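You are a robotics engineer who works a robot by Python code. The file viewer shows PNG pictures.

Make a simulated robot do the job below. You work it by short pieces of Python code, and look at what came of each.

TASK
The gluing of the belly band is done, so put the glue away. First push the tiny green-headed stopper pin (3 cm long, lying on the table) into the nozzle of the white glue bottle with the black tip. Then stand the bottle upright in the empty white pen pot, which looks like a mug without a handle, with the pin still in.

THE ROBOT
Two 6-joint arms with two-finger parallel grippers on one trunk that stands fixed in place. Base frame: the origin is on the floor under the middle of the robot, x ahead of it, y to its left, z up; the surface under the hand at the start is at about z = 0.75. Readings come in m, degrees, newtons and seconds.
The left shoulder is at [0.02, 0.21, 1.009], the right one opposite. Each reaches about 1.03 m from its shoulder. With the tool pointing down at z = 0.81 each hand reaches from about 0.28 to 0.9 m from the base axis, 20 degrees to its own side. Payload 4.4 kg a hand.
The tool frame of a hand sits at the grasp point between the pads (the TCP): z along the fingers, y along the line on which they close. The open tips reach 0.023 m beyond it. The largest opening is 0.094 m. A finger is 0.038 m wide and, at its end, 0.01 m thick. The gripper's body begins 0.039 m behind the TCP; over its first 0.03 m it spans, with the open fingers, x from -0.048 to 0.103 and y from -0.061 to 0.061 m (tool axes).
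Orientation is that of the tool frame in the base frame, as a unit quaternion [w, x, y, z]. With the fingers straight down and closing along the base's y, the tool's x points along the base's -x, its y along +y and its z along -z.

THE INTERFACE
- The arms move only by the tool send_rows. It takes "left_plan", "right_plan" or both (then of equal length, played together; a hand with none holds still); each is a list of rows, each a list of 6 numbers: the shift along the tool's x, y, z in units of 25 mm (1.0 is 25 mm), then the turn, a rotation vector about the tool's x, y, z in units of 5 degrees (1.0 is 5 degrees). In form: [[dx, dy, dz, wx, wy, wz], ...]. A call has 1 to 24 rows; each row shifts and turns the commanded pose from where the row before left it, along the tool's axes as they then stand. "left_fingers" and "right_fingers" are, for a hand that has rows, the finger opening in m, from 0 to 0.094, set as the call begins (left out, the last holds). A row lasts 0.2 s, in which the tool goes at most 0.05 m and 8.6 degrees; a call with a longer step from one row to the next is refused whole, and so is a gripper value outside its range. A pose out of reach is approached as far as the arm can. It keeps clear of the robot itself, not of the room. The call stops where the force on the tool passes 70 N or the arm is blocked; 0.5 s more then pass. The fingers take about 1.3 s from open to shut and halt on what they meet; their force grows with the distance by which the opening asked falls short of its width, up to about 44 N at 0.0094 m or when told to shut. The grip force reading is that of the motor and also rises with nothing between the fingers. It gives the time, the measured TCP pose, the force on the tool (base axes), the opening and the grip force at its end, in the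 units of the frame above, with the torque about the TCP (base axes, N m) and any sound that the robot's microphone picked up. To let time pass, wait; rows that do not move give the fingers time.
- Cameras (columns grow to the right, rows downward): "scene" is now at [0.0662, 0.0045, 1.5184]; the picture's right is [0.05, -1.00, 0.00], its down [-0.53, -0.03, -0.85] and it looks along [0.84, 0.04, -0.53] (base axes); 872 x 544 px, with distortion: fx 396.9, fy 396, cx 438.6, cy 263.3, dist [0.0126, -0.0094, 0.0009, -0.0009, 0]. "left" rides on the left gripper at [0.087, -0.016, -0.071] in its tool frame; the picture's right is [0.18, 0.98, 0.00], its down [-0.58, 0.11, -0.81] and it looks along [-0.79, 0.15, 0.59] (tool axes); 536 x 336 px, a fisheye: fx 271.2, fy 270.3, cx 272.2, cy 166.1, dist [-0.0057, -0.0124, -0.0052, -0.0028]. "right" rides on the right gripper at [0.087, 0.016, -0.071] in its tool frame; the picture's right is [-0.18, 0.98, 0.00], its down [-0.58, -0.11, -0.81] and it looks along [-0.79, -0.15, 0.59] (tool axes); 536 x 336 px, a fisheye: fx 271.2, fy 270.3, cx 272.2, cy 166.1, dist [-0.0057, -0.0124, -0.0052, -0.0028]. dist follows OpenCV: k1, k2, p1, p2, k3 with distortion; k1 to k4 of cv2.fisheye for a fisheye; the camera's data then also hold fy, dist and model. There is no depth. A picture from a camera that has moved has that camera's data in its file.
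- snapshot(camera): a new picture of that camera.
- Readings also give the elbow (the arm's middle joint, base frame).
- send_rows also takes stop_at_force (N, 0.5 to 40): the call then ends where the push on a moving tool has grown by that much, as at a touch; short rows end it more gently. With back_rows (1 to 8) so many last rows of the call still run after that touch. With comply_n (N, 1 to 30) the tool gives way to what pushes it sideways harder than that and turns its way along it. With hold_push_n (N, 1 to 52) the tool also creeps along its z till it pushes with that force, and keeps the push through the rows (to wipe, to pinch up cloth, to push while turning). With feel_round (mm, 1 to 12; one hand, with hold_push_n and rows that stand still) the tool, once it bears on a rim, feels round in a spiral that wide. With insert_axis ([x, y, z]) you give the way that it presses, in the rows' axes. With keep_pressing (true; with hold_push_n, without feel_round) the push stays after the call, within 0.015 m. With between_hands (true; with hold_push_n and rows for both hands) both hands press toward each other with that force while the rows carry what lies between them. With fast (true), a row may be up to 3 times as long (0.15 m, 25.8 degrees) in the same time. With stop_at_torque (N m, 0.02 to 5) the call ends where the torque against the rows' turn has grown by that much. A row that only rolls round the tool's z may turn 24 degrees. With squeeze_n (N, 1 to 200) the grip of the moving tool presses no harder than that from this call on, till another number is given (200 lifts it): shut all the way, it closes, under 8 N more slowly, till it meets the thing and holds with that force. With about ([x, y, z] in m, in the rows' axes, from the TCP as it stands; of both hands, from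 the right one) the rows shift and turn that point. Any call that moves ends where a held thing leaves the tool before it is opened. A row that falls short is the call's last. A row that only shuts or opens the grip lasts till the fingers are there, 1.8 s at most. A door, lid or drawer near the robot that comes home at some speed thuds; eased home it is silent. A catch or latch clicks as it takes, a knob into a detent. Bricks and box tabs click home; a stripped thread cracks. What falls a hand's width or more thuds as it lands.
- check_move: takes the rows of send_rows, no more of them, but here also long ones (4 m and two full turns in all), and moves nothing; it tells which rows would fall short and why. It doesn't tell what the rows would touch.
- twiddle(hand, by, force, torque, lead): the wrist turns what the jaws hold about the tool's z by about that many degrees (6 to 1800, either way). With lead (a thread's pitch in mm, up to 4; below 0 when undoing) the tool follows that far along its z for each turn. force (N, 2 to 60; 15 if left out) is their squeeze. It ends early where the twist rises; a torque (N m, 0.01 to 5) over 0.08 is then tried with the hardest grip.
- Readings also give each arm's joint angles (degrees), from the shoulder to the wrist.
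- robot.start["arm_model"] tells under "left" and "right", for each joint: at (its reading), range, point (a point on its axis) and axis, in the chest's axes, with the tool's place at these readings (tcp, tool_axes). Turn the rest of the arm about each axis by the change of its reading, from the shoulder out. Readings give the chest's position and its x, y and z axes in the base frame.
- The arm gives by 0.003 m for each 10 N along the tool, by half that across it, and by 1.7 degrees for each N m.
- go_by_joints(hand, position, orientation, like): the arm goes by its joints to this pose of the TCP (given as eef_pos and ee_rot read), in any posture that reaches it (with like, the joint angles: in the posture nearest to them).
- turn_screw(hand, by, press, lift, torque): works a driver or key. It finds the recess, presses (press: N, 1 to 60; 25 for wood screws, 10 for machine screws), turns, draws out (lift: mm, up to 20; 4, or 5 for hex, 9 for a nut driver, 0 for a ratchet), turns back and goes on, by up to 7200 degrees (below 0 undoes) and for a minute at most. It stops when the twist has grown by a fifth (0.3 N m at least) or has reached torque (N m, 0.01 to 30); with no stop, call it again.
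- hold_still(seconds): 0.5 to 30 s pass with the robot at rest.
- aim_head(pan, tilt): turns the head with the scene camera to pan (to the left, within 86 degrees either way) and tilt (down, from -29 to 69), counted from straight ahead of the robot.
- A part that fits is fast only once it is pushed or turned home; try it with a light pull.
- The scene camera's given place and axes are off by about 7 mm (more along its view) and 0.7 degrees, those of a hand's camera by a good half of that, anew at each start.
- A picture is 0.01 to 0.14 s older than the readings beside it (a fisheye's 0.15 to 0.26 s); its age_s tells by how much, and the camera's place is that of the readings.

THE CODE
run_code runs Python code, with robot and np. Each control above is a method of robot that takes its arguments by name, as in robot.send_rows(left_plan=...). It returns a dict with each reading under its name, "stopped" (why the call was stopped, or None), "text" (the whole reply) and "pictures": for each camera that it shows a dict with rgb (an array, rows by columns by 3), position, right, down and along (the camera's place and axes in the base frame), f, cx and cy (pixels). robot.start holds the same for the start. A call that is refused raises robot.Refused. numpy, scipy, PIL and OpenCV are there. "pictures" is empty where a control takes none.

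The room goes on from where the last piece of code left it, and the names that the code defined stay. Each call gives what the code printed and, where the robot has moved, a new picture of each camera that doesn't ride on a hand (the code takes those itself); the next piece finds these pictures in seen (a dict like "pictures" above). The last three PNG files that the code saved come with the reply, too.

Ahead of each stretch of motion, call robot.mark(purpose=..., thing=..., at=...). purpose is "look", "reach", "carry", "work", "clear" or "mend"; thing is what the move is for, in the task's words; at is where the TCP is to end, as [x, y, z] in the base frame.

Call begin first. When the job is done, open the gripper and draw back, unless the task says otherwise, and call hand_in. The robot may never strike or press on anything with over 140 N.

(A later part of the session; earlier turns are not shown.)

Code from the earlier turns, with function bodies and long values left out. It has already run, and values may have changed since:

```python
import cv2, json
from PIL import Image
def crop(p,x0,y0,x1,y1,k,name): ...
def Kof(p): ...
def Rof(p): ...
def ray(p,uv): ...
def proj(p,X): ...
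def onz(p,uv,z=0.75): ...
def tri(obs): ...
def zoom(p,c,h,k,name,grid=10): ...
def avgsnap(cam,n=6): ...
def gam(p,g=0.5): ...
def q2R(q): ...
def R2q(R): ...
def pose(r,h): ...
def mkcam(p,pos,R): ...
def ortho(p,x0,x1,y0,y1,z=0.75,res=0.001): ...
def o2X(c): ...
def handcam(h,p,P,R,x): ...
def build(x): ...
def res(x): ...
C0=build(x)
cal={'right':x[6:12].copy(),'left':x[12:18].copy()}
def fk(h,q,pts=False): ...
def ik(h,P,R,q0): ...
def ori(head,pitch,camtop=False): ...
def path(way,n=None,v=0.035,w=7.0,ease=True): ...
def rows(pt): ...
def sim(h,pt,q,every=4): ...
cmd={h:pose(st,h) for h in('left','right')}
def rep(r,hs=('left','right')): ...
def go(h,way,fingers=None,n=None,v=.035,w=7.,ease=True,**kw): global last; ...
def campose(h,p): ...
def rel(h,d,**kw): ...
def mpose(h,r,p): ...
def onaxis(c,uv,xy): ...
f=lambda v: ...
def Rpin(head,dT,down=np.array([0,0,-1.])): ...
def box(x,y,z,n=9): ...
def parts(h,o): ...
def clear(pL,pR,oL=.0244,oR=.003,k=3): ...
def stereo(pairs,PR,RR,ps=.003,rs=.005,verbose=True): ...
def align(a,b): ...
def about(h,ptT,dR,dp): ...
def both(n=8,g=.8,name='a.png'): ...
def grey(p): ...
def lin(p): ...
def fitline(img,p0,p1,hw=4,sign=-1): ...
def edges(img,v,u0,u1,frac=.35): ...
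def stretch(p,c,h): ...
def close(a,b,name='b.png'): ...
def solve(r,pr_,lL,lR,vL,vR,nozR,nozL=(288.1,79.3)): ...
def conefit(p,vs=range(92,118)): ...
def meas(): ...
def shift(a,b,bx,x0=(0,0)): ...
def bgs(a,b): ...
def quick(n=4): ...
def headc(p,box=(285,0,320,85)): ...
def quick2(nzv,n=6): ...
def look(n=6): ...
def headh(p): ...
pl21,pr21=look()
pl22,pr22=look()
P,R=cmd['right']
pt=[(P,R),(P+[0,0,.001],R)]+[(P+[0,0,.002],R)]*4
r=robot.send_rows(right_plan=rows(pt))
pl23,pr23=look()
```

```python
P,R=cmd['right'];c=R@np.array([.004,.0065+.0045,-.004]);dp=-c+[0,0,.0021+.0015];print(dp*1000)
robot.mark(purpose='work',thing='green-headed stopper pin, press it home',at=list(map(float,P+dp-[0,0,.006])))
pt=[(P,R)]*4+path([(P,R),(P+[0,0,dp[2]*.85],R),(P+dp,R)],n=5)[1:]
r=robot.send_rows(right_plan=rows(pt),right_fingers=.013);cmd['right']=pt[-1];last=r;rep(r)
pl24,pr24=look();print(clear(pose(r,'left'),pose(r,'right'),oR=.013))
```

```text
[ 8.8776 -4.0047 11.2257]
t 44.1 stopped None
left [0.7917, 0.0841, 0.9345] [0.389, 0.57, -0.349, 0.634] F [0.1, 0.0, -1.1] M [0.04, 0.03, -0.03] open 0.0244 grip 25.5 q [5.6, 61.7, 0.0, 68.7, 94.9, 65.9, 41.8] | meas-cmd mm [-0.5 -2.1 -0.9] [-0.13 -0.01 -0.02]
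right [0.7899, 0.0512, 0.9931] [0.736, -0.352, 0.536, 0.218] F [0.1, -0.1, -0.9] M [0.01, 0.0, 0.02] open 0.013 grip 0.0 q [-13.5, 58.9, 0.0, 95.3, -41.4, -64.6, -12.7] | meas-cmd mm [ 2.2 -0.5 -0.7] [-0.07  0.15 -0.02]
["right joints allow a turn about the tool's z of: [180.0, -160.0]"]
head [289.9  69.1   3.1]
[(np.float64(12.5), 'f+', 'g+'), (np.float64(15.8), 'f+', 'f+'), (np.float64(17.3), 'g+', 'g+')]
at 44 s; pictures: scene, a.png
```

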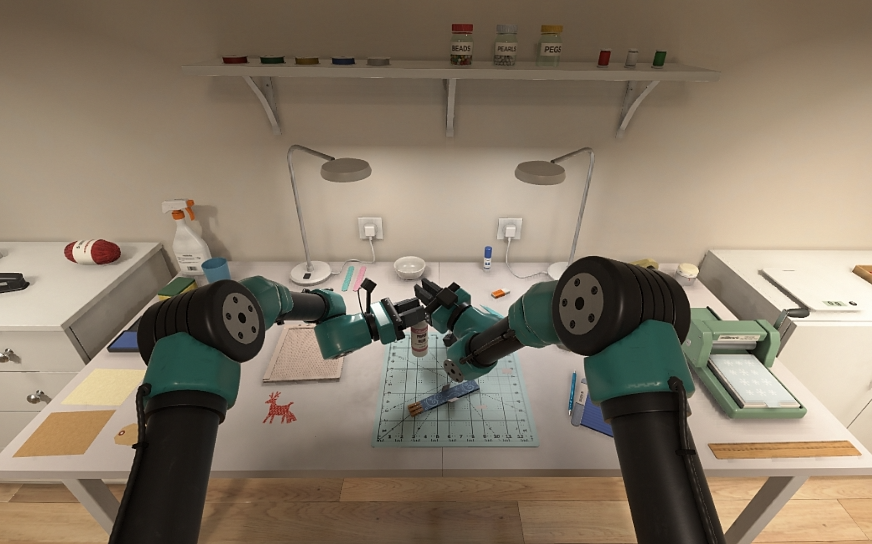

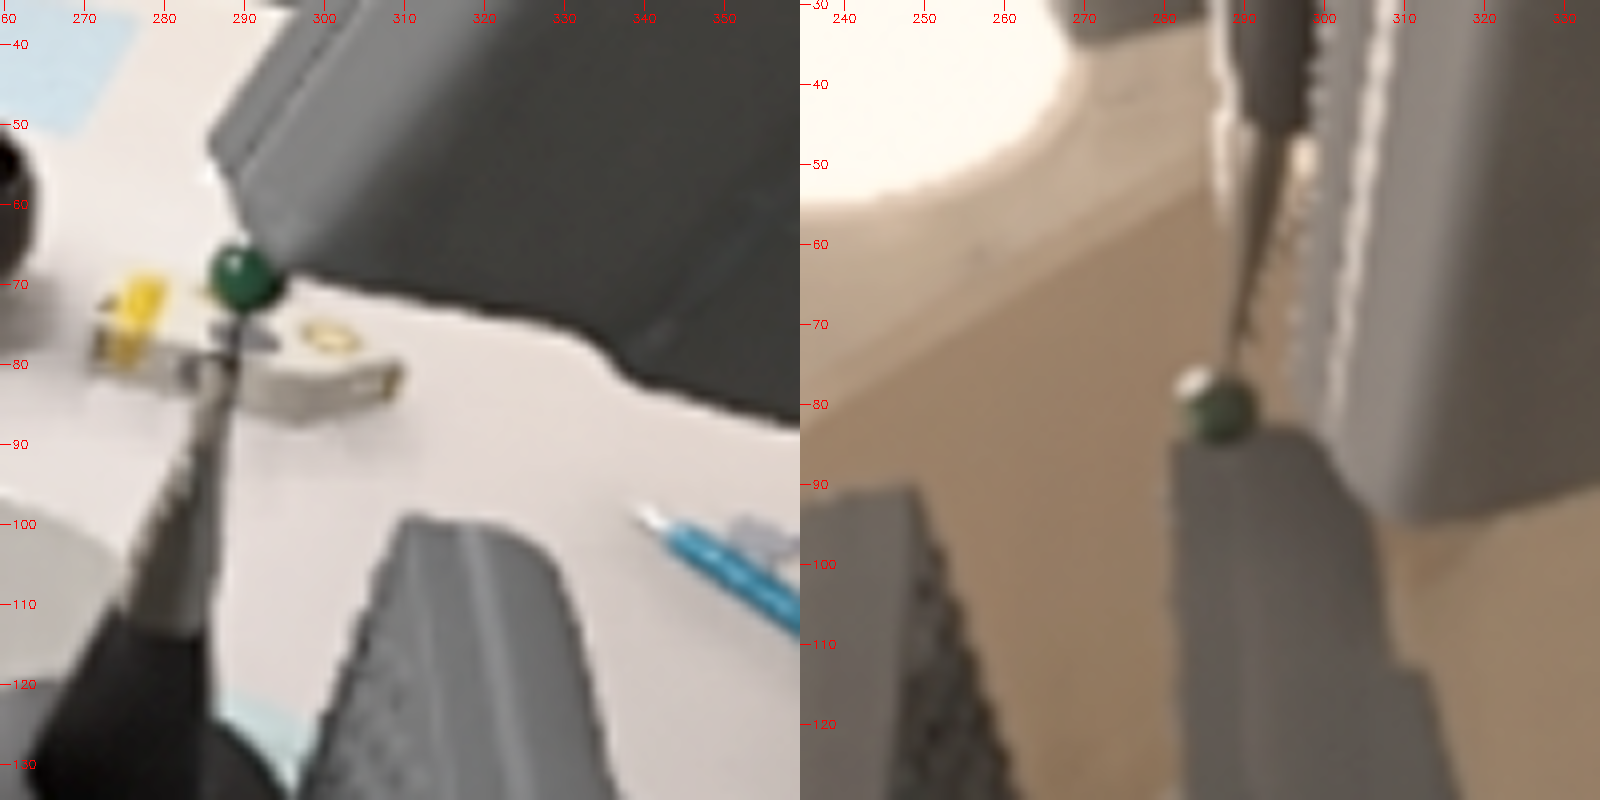

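```python
r=rel('right',[0,0,-.015],n=12,ease=False,stop_at_force=7.0);print(r['left_force'],r['left_moment'])
pl25,pr25=look();print(clear(pose(r,'left'),pose(r,'right'),oR=.013))
```

```text
t 46.6 stopped stopped in row 10 (right hand): the force on the tool changed by as much as was asked; the commanded pose now lies on the row's line, as far along as the tool got
right [0.7872, 0.05, 0.9843] [0.738, -0.35, 0.535, 0.219] F [-0.2, -0.2, -0.2] M [0.02, 0.01, -0.01] open 0.013 grip 0.0 q [-13.2, 59.6, 0.0, 95.3, -41.4, -65.5, -13.2] | meas-cmd mm [0. 0. 0.] [0. 0. 0.]
["right joints allow a turn about the tool's z of: [180.0, -150.0]", 'heard: snap', "stopped in row 10 (right hand): the force on the tool changed by as much as was asked; the commanded pose now lies on the row's line, as far along as the tool got"]
[-0.2, -0.1, -1.8] [0.03, 0.01, -0.01]
no head
[(np.float64(7.4), 'f+', 'g+'), (np.float64(10.2), 'f+', 'f+'), (np.float64(12.9), 'g+', 'g+')]
at 47 s; pictures: scene, a.png
```

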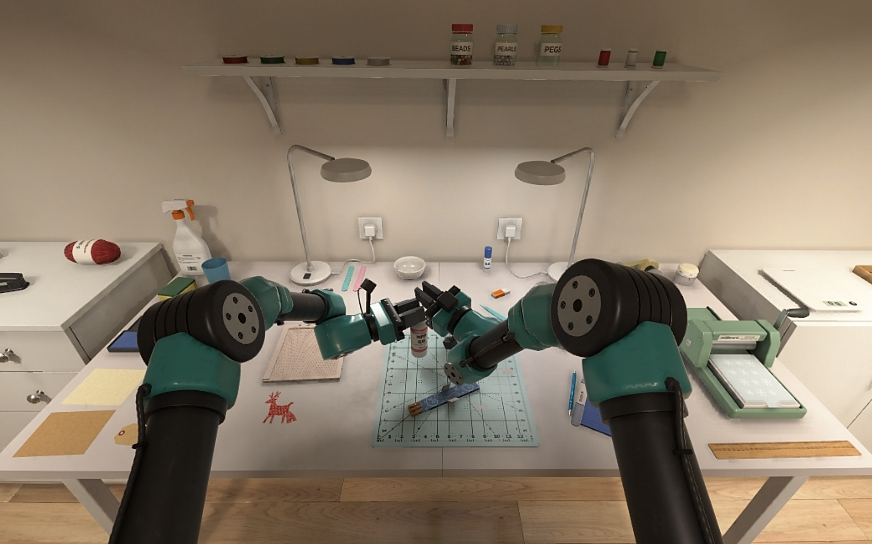

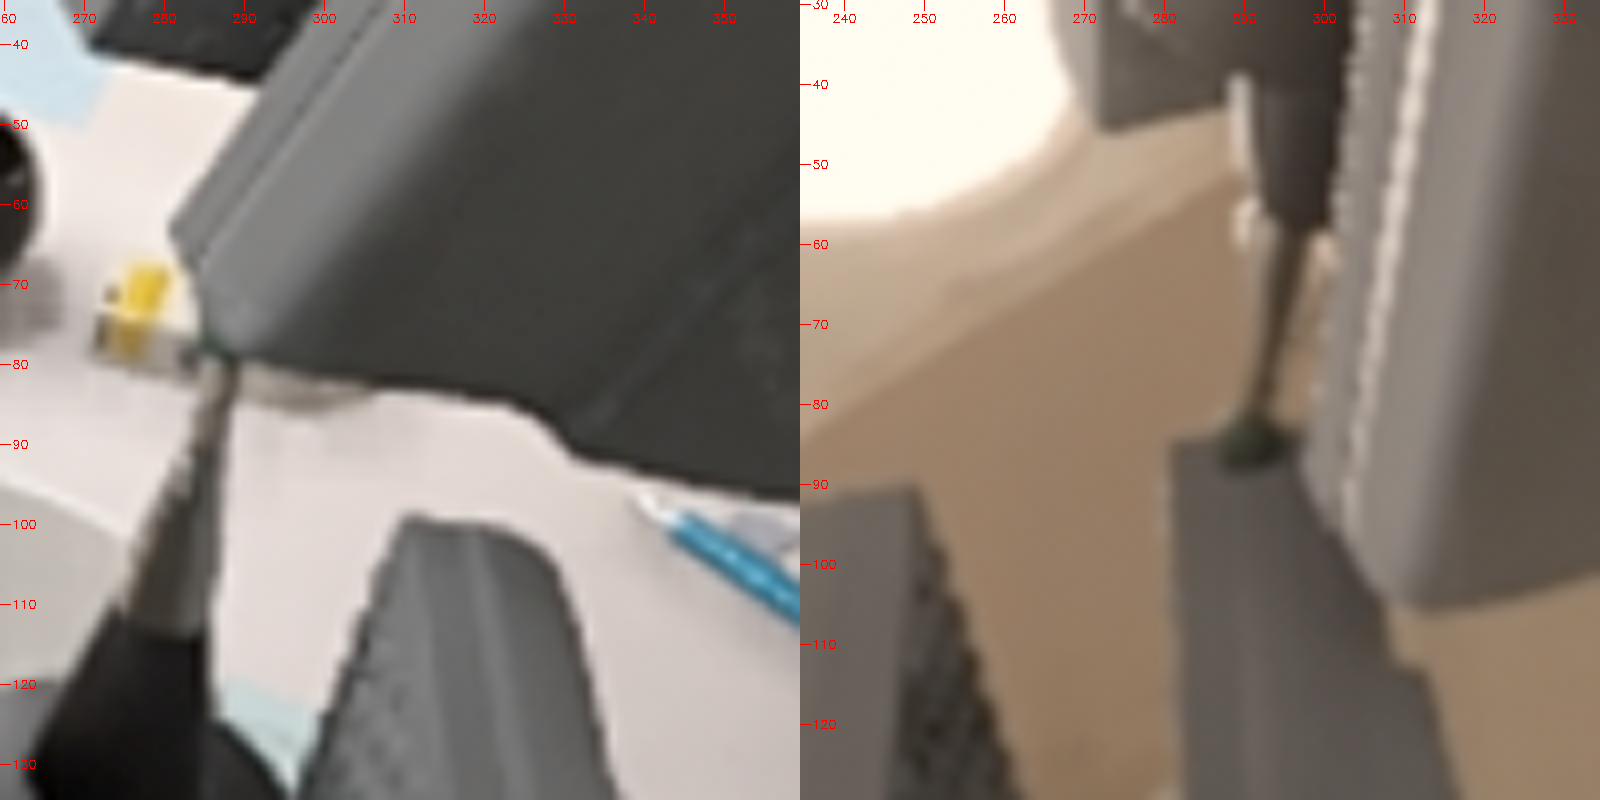

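```python
P,R=cmd['right'];Pend=np.array([.66,-.22,1.08]);Rend=ori(25,0)
way=[(P+[-.004,-.006,.022],R),(P+[-.045,-.075,.055],R),(Pend,Rend)]
pt=path([cmd['right']]+way);sim('right',pt,last['right_joint angles'],3)
print([clear(cmd['left'],p,oR=min(.094,.013+.0145*i),k=1)[0][0] for i,p in enumerate(pt[:7])])
chk=robot.check_move(right_plan=rows(pt))['text'];print(chk);assert 'every row' in chk
robot.mark(purpose='clear',thing='green-headed stopper pin',at=list(map(float,Pend)))
r=go('right',way,fingers=.03)
pl26=avgsnap('left');pr26=avgsnap('right');st26=r
zoom(gam(pl26,.8),(285,95),40,10,'a.png');crop(pl26,0,0,536,336,2,'l.png');print(headh(pl26),r['left_force'])
```

```text
0 [-13.  60.  95. -41. -66. -13.] 0.0 tcp [0.787 0.05  0.984] elb [ 0.43 -0.19  1.23] wr [ 0.67 -0.08  0.95]
3 [-11.  51. 104. -43. -66. -13.] 0.0 tcp [0.758 0.004 1.03 ] elb [ 0.4  -0.23  1.28] wr [ 0.65 -0.13  1.  ]
6 [ -7.  41. 116. -38. -66. -12.] 0.0 tcp [ 0.713 -0.085  1.057] elb [ 0.35 -0.28  1.33] wr [ 0.58 -0.2   1.03]
9 [ -3.  31. 125. -30. -61.  -9.] 0.0 tcp [ 0.675 -0.177  1.076] elb [ 0.3  -0.32  1.37] wr [ 0.52 -0.27  1.07]
11 [ -1.  27. 127. -27. -58.  -7.] 0.0 tcp [ 0.66 -0.22  1.08] elb [ 0.27 -0.34  1.38] wr [ 0.5  -0.29  1.08]
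[np.float64(4.0), np.float64(16.0), np.float64(37.8), np.float64(57.5), np.float64(83.7), np.float64(110.5), np.float64(138.4)]
every row is in reach
t 49.2 stopped None
right [0.6602, -0.2192, 1.0824] [0.689, -0.156, 0.691, 0.151] F [-0.6, 0.6, -0.4] M [0.0, 0.02, 0.0] open 0.0299 grip 0.1 q [-1.1, 26.8, 0.0, 126.7, -26.7, -57.3, -7.0] | meas-cmd mm [0.2 0.8 2.4] [-0.43  0.07  0.08]
["right joints allow a turn about the tool's z of: [180.0, -160.0]"]
2.1 [-0.2, 0.3, -2.1]
at 49 s; pictures: scene, a.png, l.png
```

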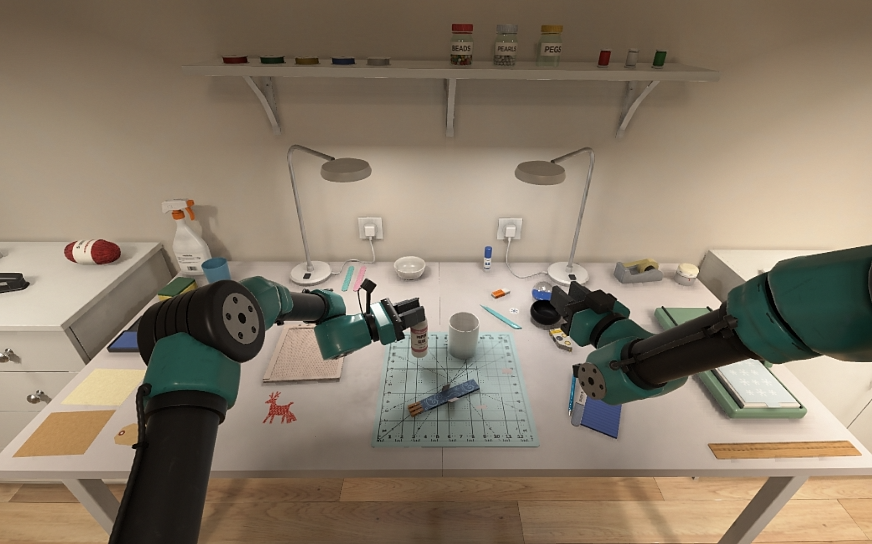

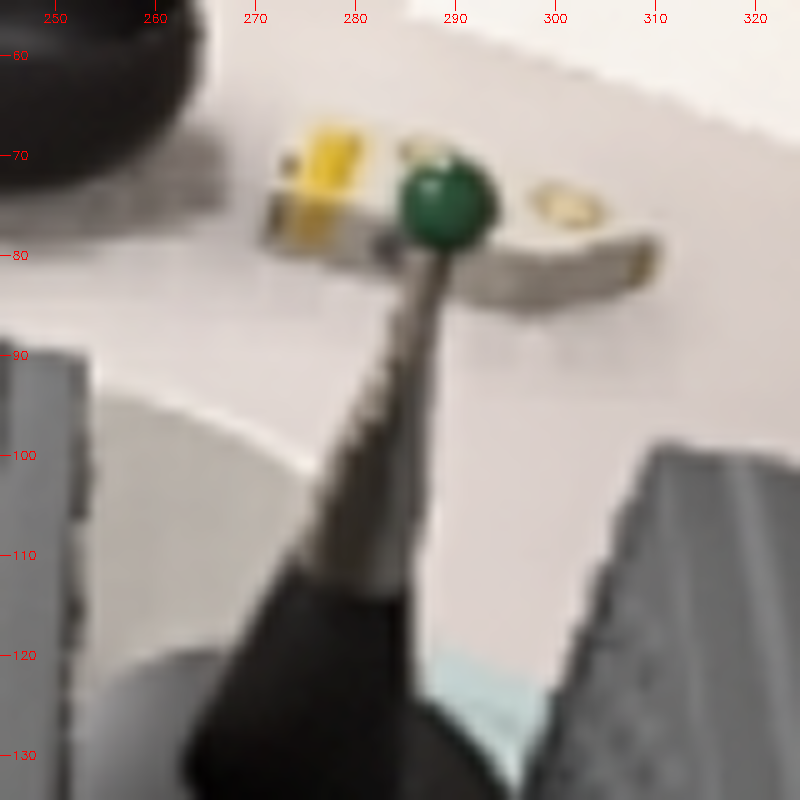

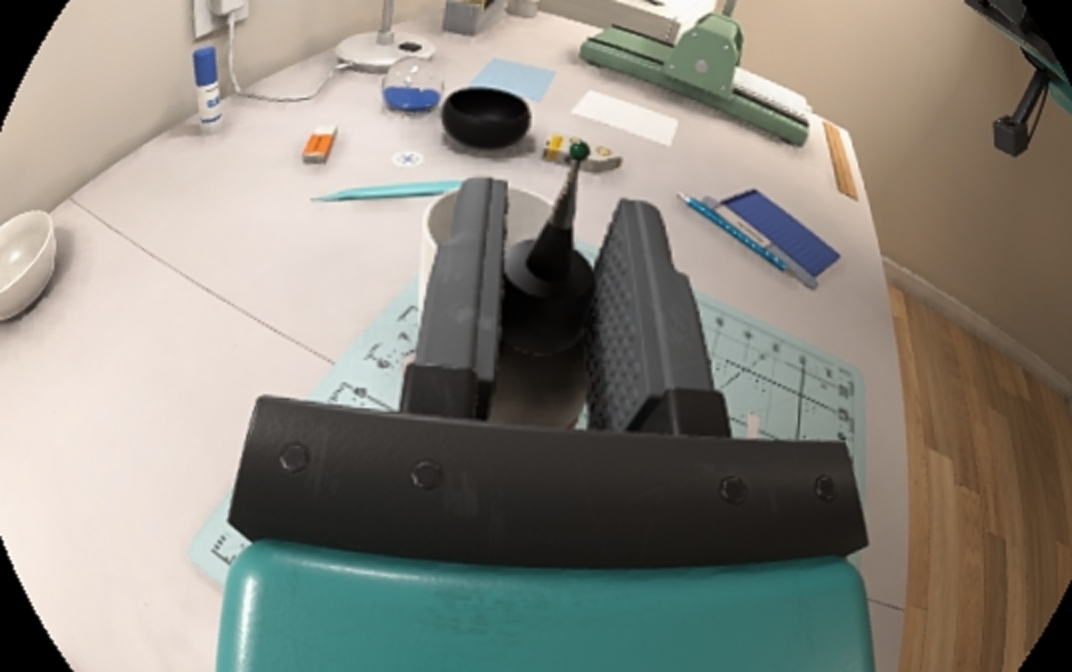

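```python
P,R=cmd['left'];pot=np.array([.863,-.039]);nzNow=np.array([.7985,.0700,.9645])
D=np.r_[pot-nzNow[:2],0];print(D)
cS=mkcam(seen['scene'],C0['s']['position'],Rof(C0['s']));print('bottle base px',proj(cS,nzNow-[0,0,.166]),'pot rim in left',proj(handcam('left',pl26,*mpose('left',st26,pl26),cal['left']),[[*pot,.846]]))
way=[(P+D*.3+[0,0,.062],R),(P+D*.7+[0,0,.080],R),(P+D+[0,0,.066],R)]
pt=path([cmd['left']]+way,v=.022);print([(round(np.linalg.norm((p-P+nzNow)[:2]-pot),3),round((p-P+nzNow)[2]-.166,3)) for p,_ in pt])
chk=robot.check_move(left_plan=rows(pt+[(P+D-[0,0,.048],R)]))['text'];print(chk);assert 'every row' in chk
robot.mark(purpose='carry',thing='white glue bottle into the white pen pot',at=list(map(float,P+D-[0,0,.042])))
r=go('left',way,v=.022)
pl27=avgsnap('left');s27=avgsnap('scene');st27=r
crop(pl27,0,0,536,336,2,'l.png')
im=s27['rgb'];o=zoom(im,(463,310),60,8,None)
for z in (.752,.846,.865,1.03):
    u=proj(cS,[*pot,z]);cv2.circle(o,(int((u[0]-403+.5)*8),int((u[1]-250+.5)*8)),4,(255,0,0),1)
Image.fromarray(o).save('a.png')
```

```text
[ 0.0645 -0.109   0.    ]
bottle base px [419.0908 351.6334] pot rim in left [245.9009 113.659 ]
[(np.float64(0.127), np.float64(0.798)), (np.float64(0.124), np.float64(0.809)), (np.float64(0.115), np.float64(0.83)), (np.float64(0.102), np.float64(0.848)), (np.float64(0.089), np.float64(0.861)), (np.float64(0.07), np.float64(0.87)), (np.float64(0.049), np.float64(0.877)), (np.float64(0.028), np.float64(0.878)), (np.float64(0.008), np.float64(0.87)), (np.float64(0.0), np.float64(0.864))]
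every row is in reach
t 51.4 stopped None
left [0.8554, -0.0235, 0.9967] [0.389, 0.572, -0.35, 0.631] F [-0.7, 0.8, -1.8] M [-0.01, -0.01, 0.0] open 0.0244 grip 26.0 q [-4.3, 66.8, 0.0, 51.3, 94.0, 56.6, 55.1] | meas-cmd mm [-1.3 -0.7 -4.7] [ 0.15  0.29 -0.13]
["left joints allow a turn about the tool's z of: [220.0, -110.0]"]
at 51 s; pictures: scene, l.png, a.png
```

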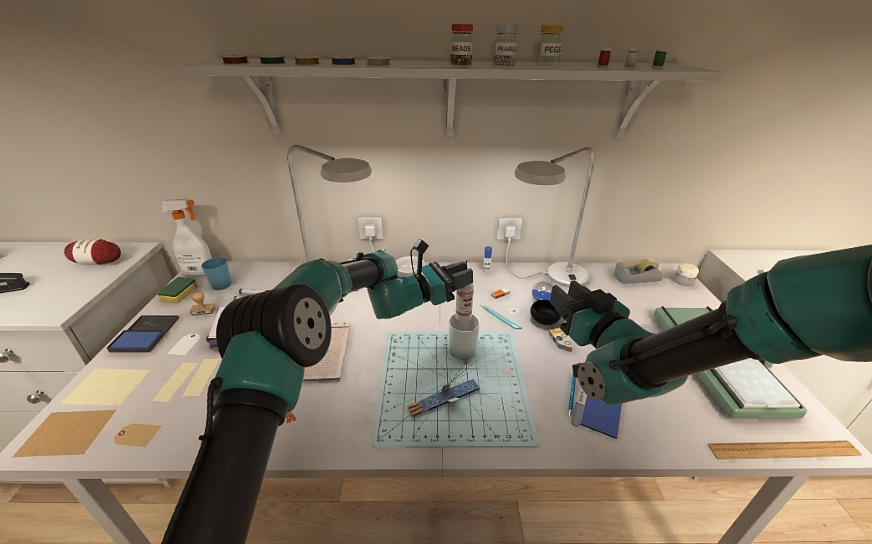

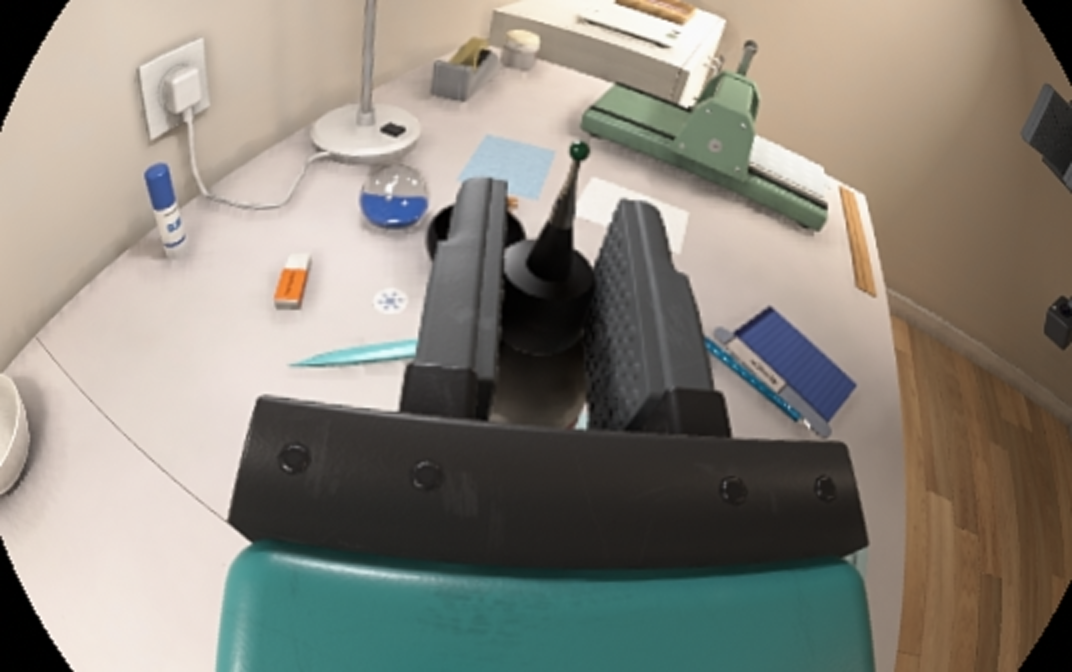

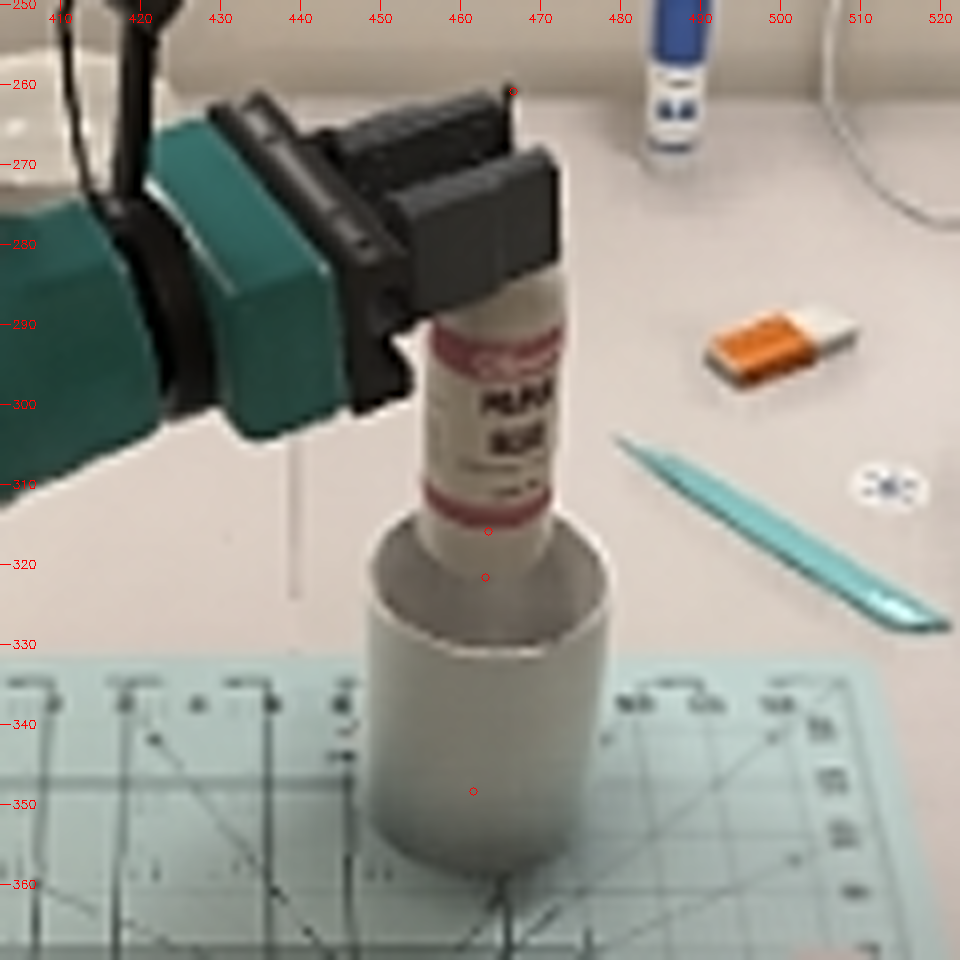

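```python
r=rel('left',[0,0,-.086],n=7)
assert not r['stopped']
r=rel('left',[0,0,-.028],n=12,ease=False,stop_at_force=3.0)
pl28=avgsnap('left');s28=avgsnap('scene');st28=r
crop(pl28,0,0,536,336,2,'l.png');zoom(s28,(463,320),50,9,'a.png')
```

```text
t 53.2 stopped None
left [0.8551, -0.0234, 0.912] [0.389, 0.572, -0.35, 0.631] F [-0.2, -0.5, -0.8] M [0.0, 0.02, 0.01] open 0.0244 grip 25.7 q [-1.9, 73.8, 0.0, 49.0, 95.7, 59.0, 49.8] | meas-cmd mm [-1.6 -0.6 -3.4] [ 0.15  0.29 -0.13]
["left joints allow a turn about the tool's z of: [220.0, -120.0]"]
t 55.9 stopped stopped in row 11 (left hand): the force on the tool changed by as much as was asked; the commanded pose now lies on the row's line, as far along as the tool got
left [0.8565, -0.0245, 0.8926] [0.389, 0.571, -0.35, 0.632] F [0.0, -0.7, 0.3] M [0.0, -0.01, -0.03] open 0.0244 grip 26.0 q [-1.5, 75.8, 0.0, 47.4, 95.6, 59.4, 49.3] | meas-cmd mm [0. 0. 0.] [0. 0. 0.]
["left joints allow a turn about the tool's z of: [220.0, -120.0]", "stopped in row 11 (left hand): the force on the tool changed by as much as was asked; the commanded pose now lies on the row's line, as far along as the tool got"]
at 56 s; pictures: scene, l.png, a.png
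```

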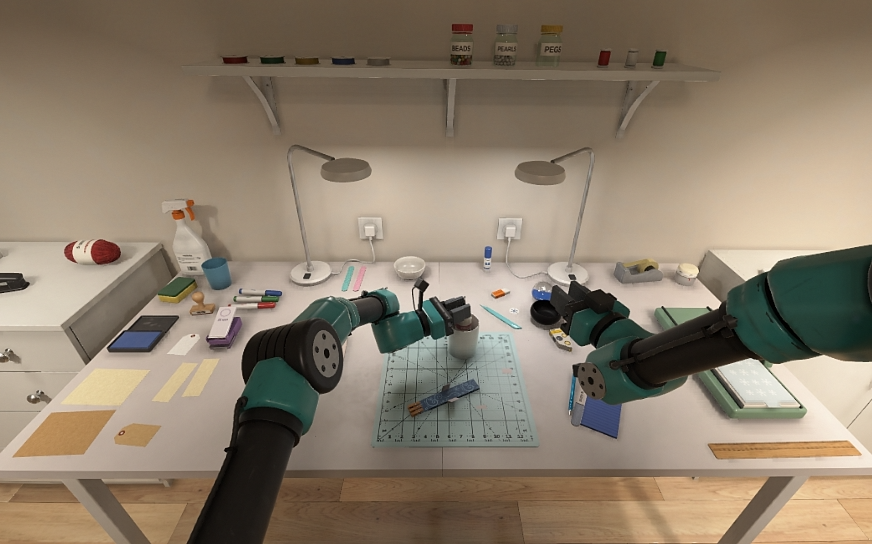

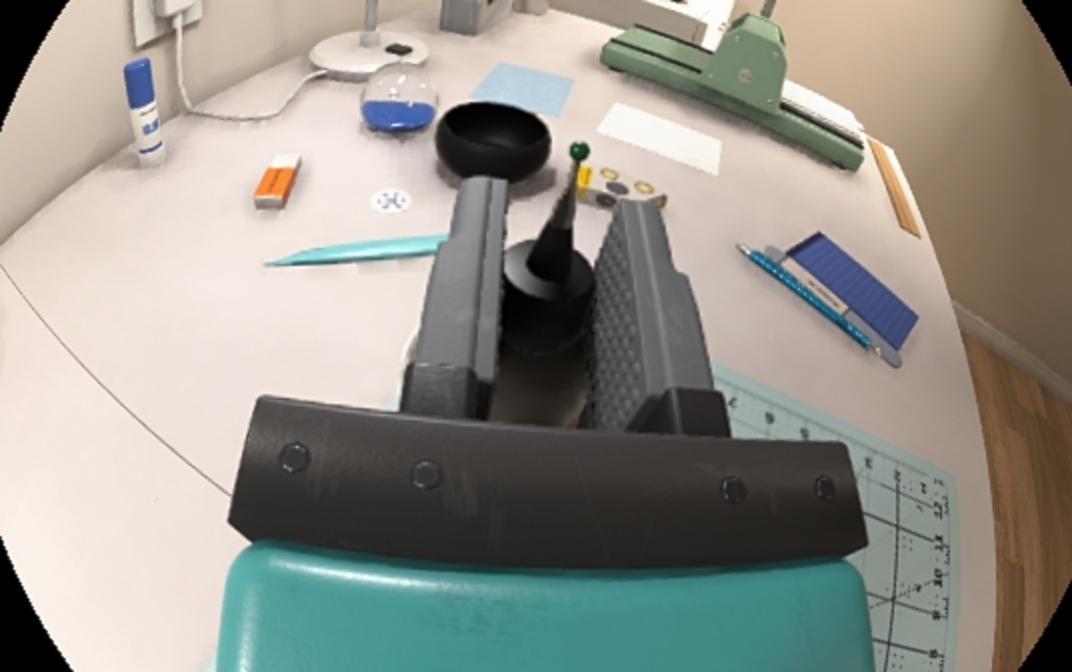

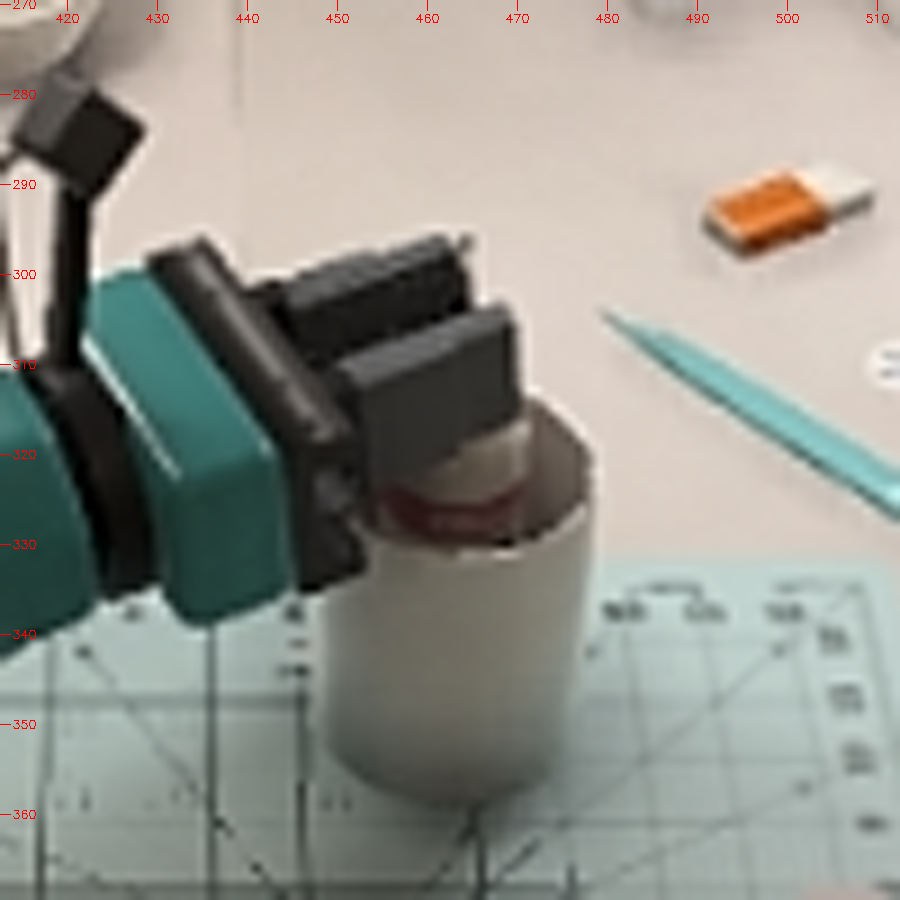

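```python
P,R=cmd['left'];bk=-R[:,2].copy();bk[2]=0;bk/=np.linalg.norm(bk)
Pend=np.array([.70,.20,1.03]);Rend=ori(-55,-6,True)
pt=[(P,R)]*4+path([(P,R),(P+bk*.05+[0,0,.015],R),(Pend,Rend)])[1:]
chk=robot.check_move(left_plan=rows(pt))['text'];print(chk);assert 'every row' in chk
robot.mark(purpose='clear',thing='white glue bottle in the white pen pot',at=list(map(float,Pend)))
r=robot.send_rows(left_plan=rows(pt),left_fingers=.06);cmd['left']=pt[-1];last=r;rep(r)
pl29=avgsnap('left');s29=avgsnap('scene')
crop(pl29,0,0,536,336,2,'l.png');zoom(s29,(463,320),50,9,'a.png')
c=handcam('left',pl29,*mpose('left',r,pl29),cal['left']);u=proj(c,[*pot,.925]);print(u,proj(c,[*pot,.846]));zoom(pl29,u+[0,25],50,9,'b.png')
```

```text
every row is in reach
t 59.5 stopped None
left [0.6989, 0.1996, 1.03] [0.344, 0.595, -0.309, 0.657] F [-0.3, 0.7, 0.2] M [-0.01, -0.02, 0.02] open 0.0602 grip 0.0 q [13.1, 41.5, 0.0, 91.7, 97.7, 66.5, 36.0] | meas-cmd mm [-1.1 -0.4  0. ] [ 0.08  0.29 -0.1 ]
right [0.6605, -0.2192, 1.0827] [0.69, -0.157, 0.691, 0.15] F [0.2, -0.4, -0.1] M [0.0, -0.02, 0.04] open 0.0299 grip 0.0 q [-1.1, 26.9, 0.0, 126.7, -26.7, -57.3, -7.0] | meas-cmd mm [0.5 0.8 2.7] [-0.57 -0.04  0.07]
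["left joints allow a turn about the tool's z of: [200.0, -130.0]"]
[257.0247  66.9879] [249.5437 108.489 ]
at 59 s; pictures: scene, l.png, a.png, b.png
```

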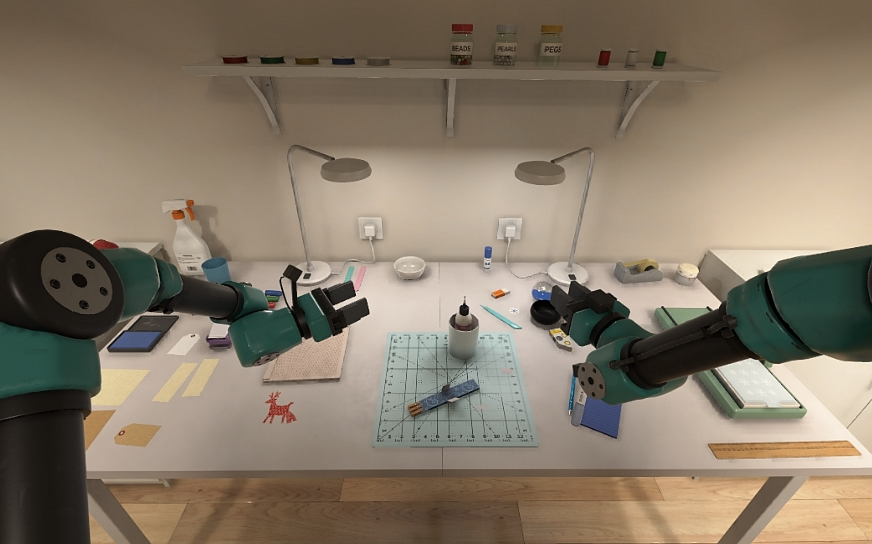

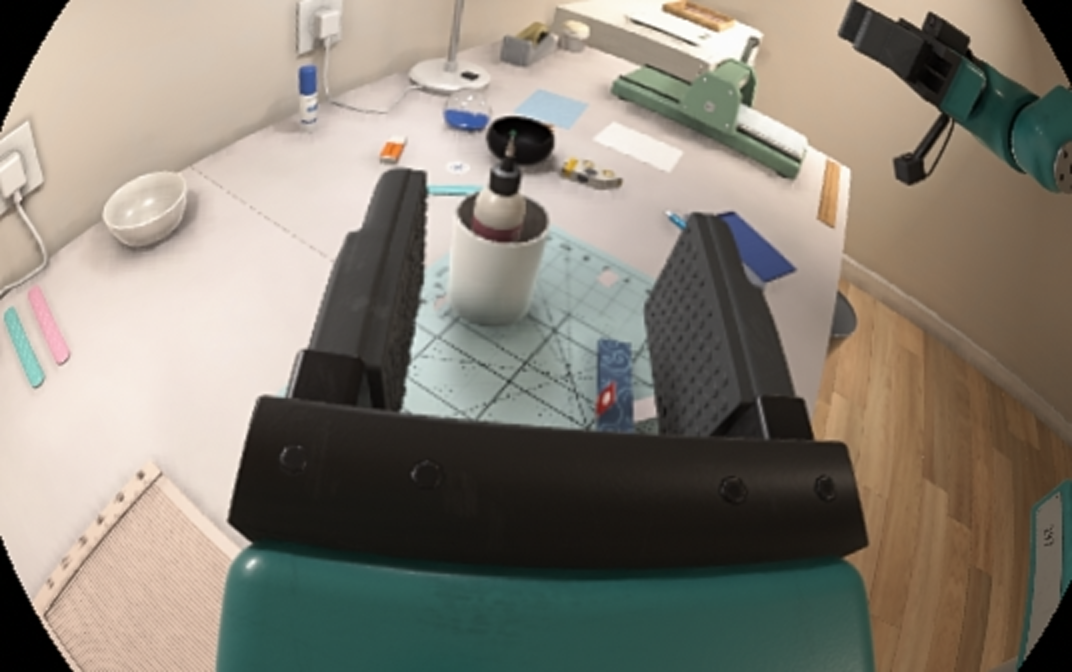

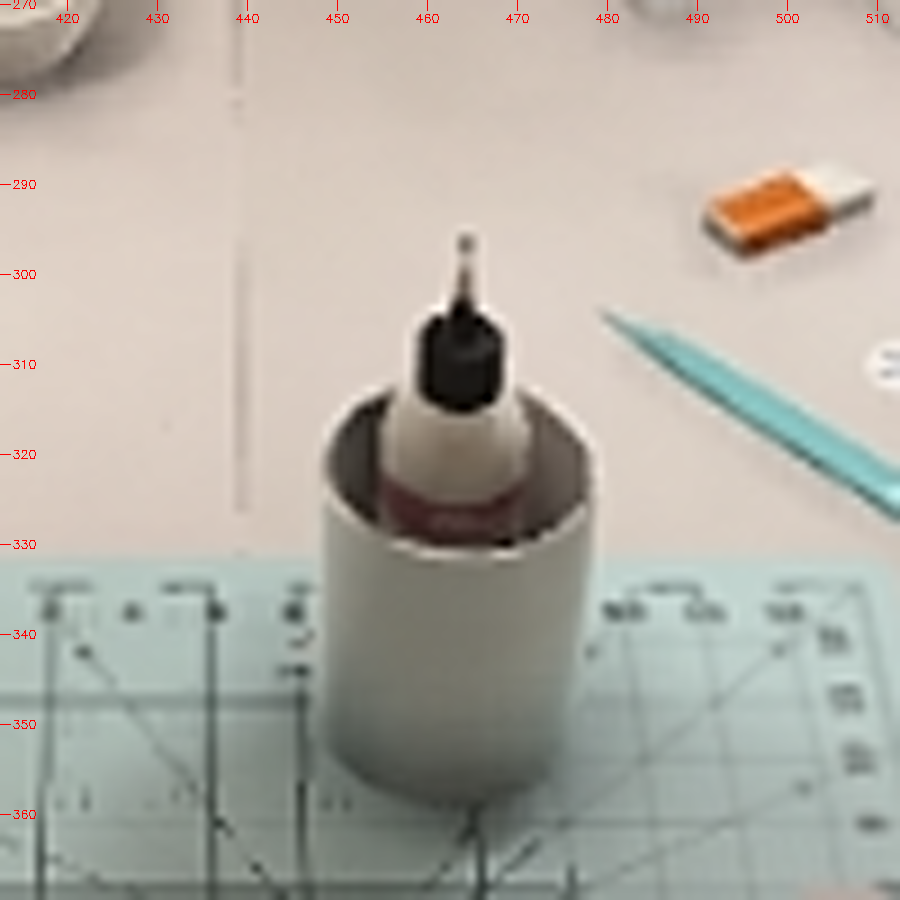

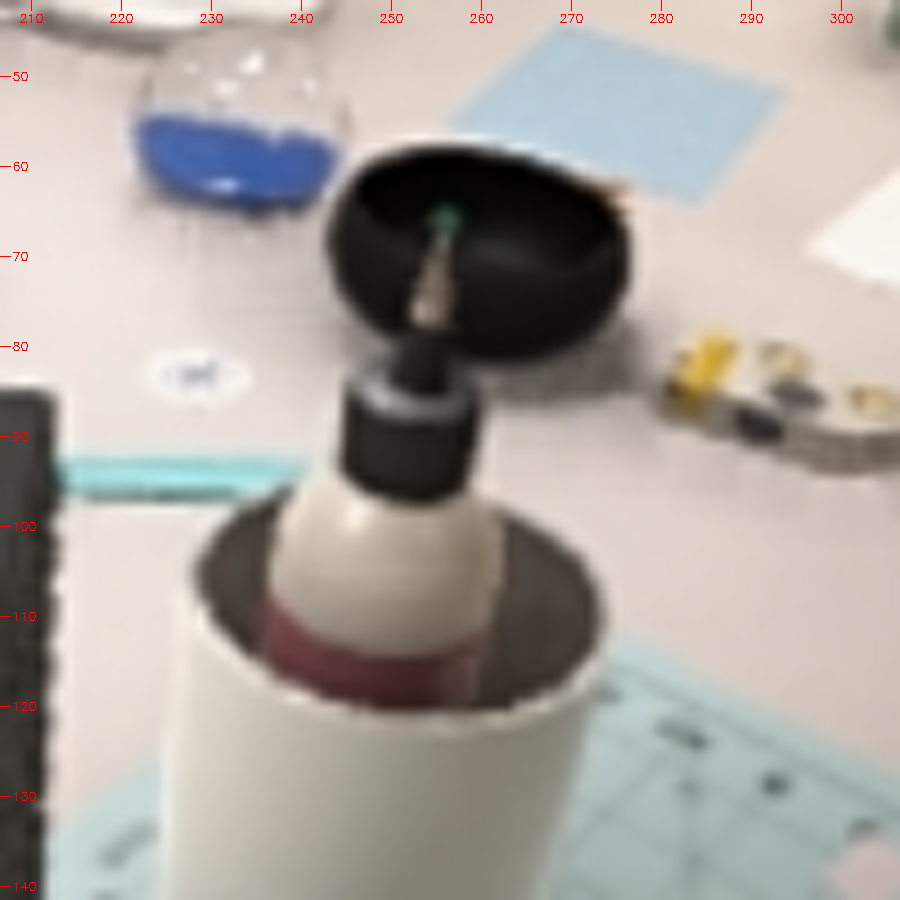

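Request:
hand_in()

```text
Handed in.
```

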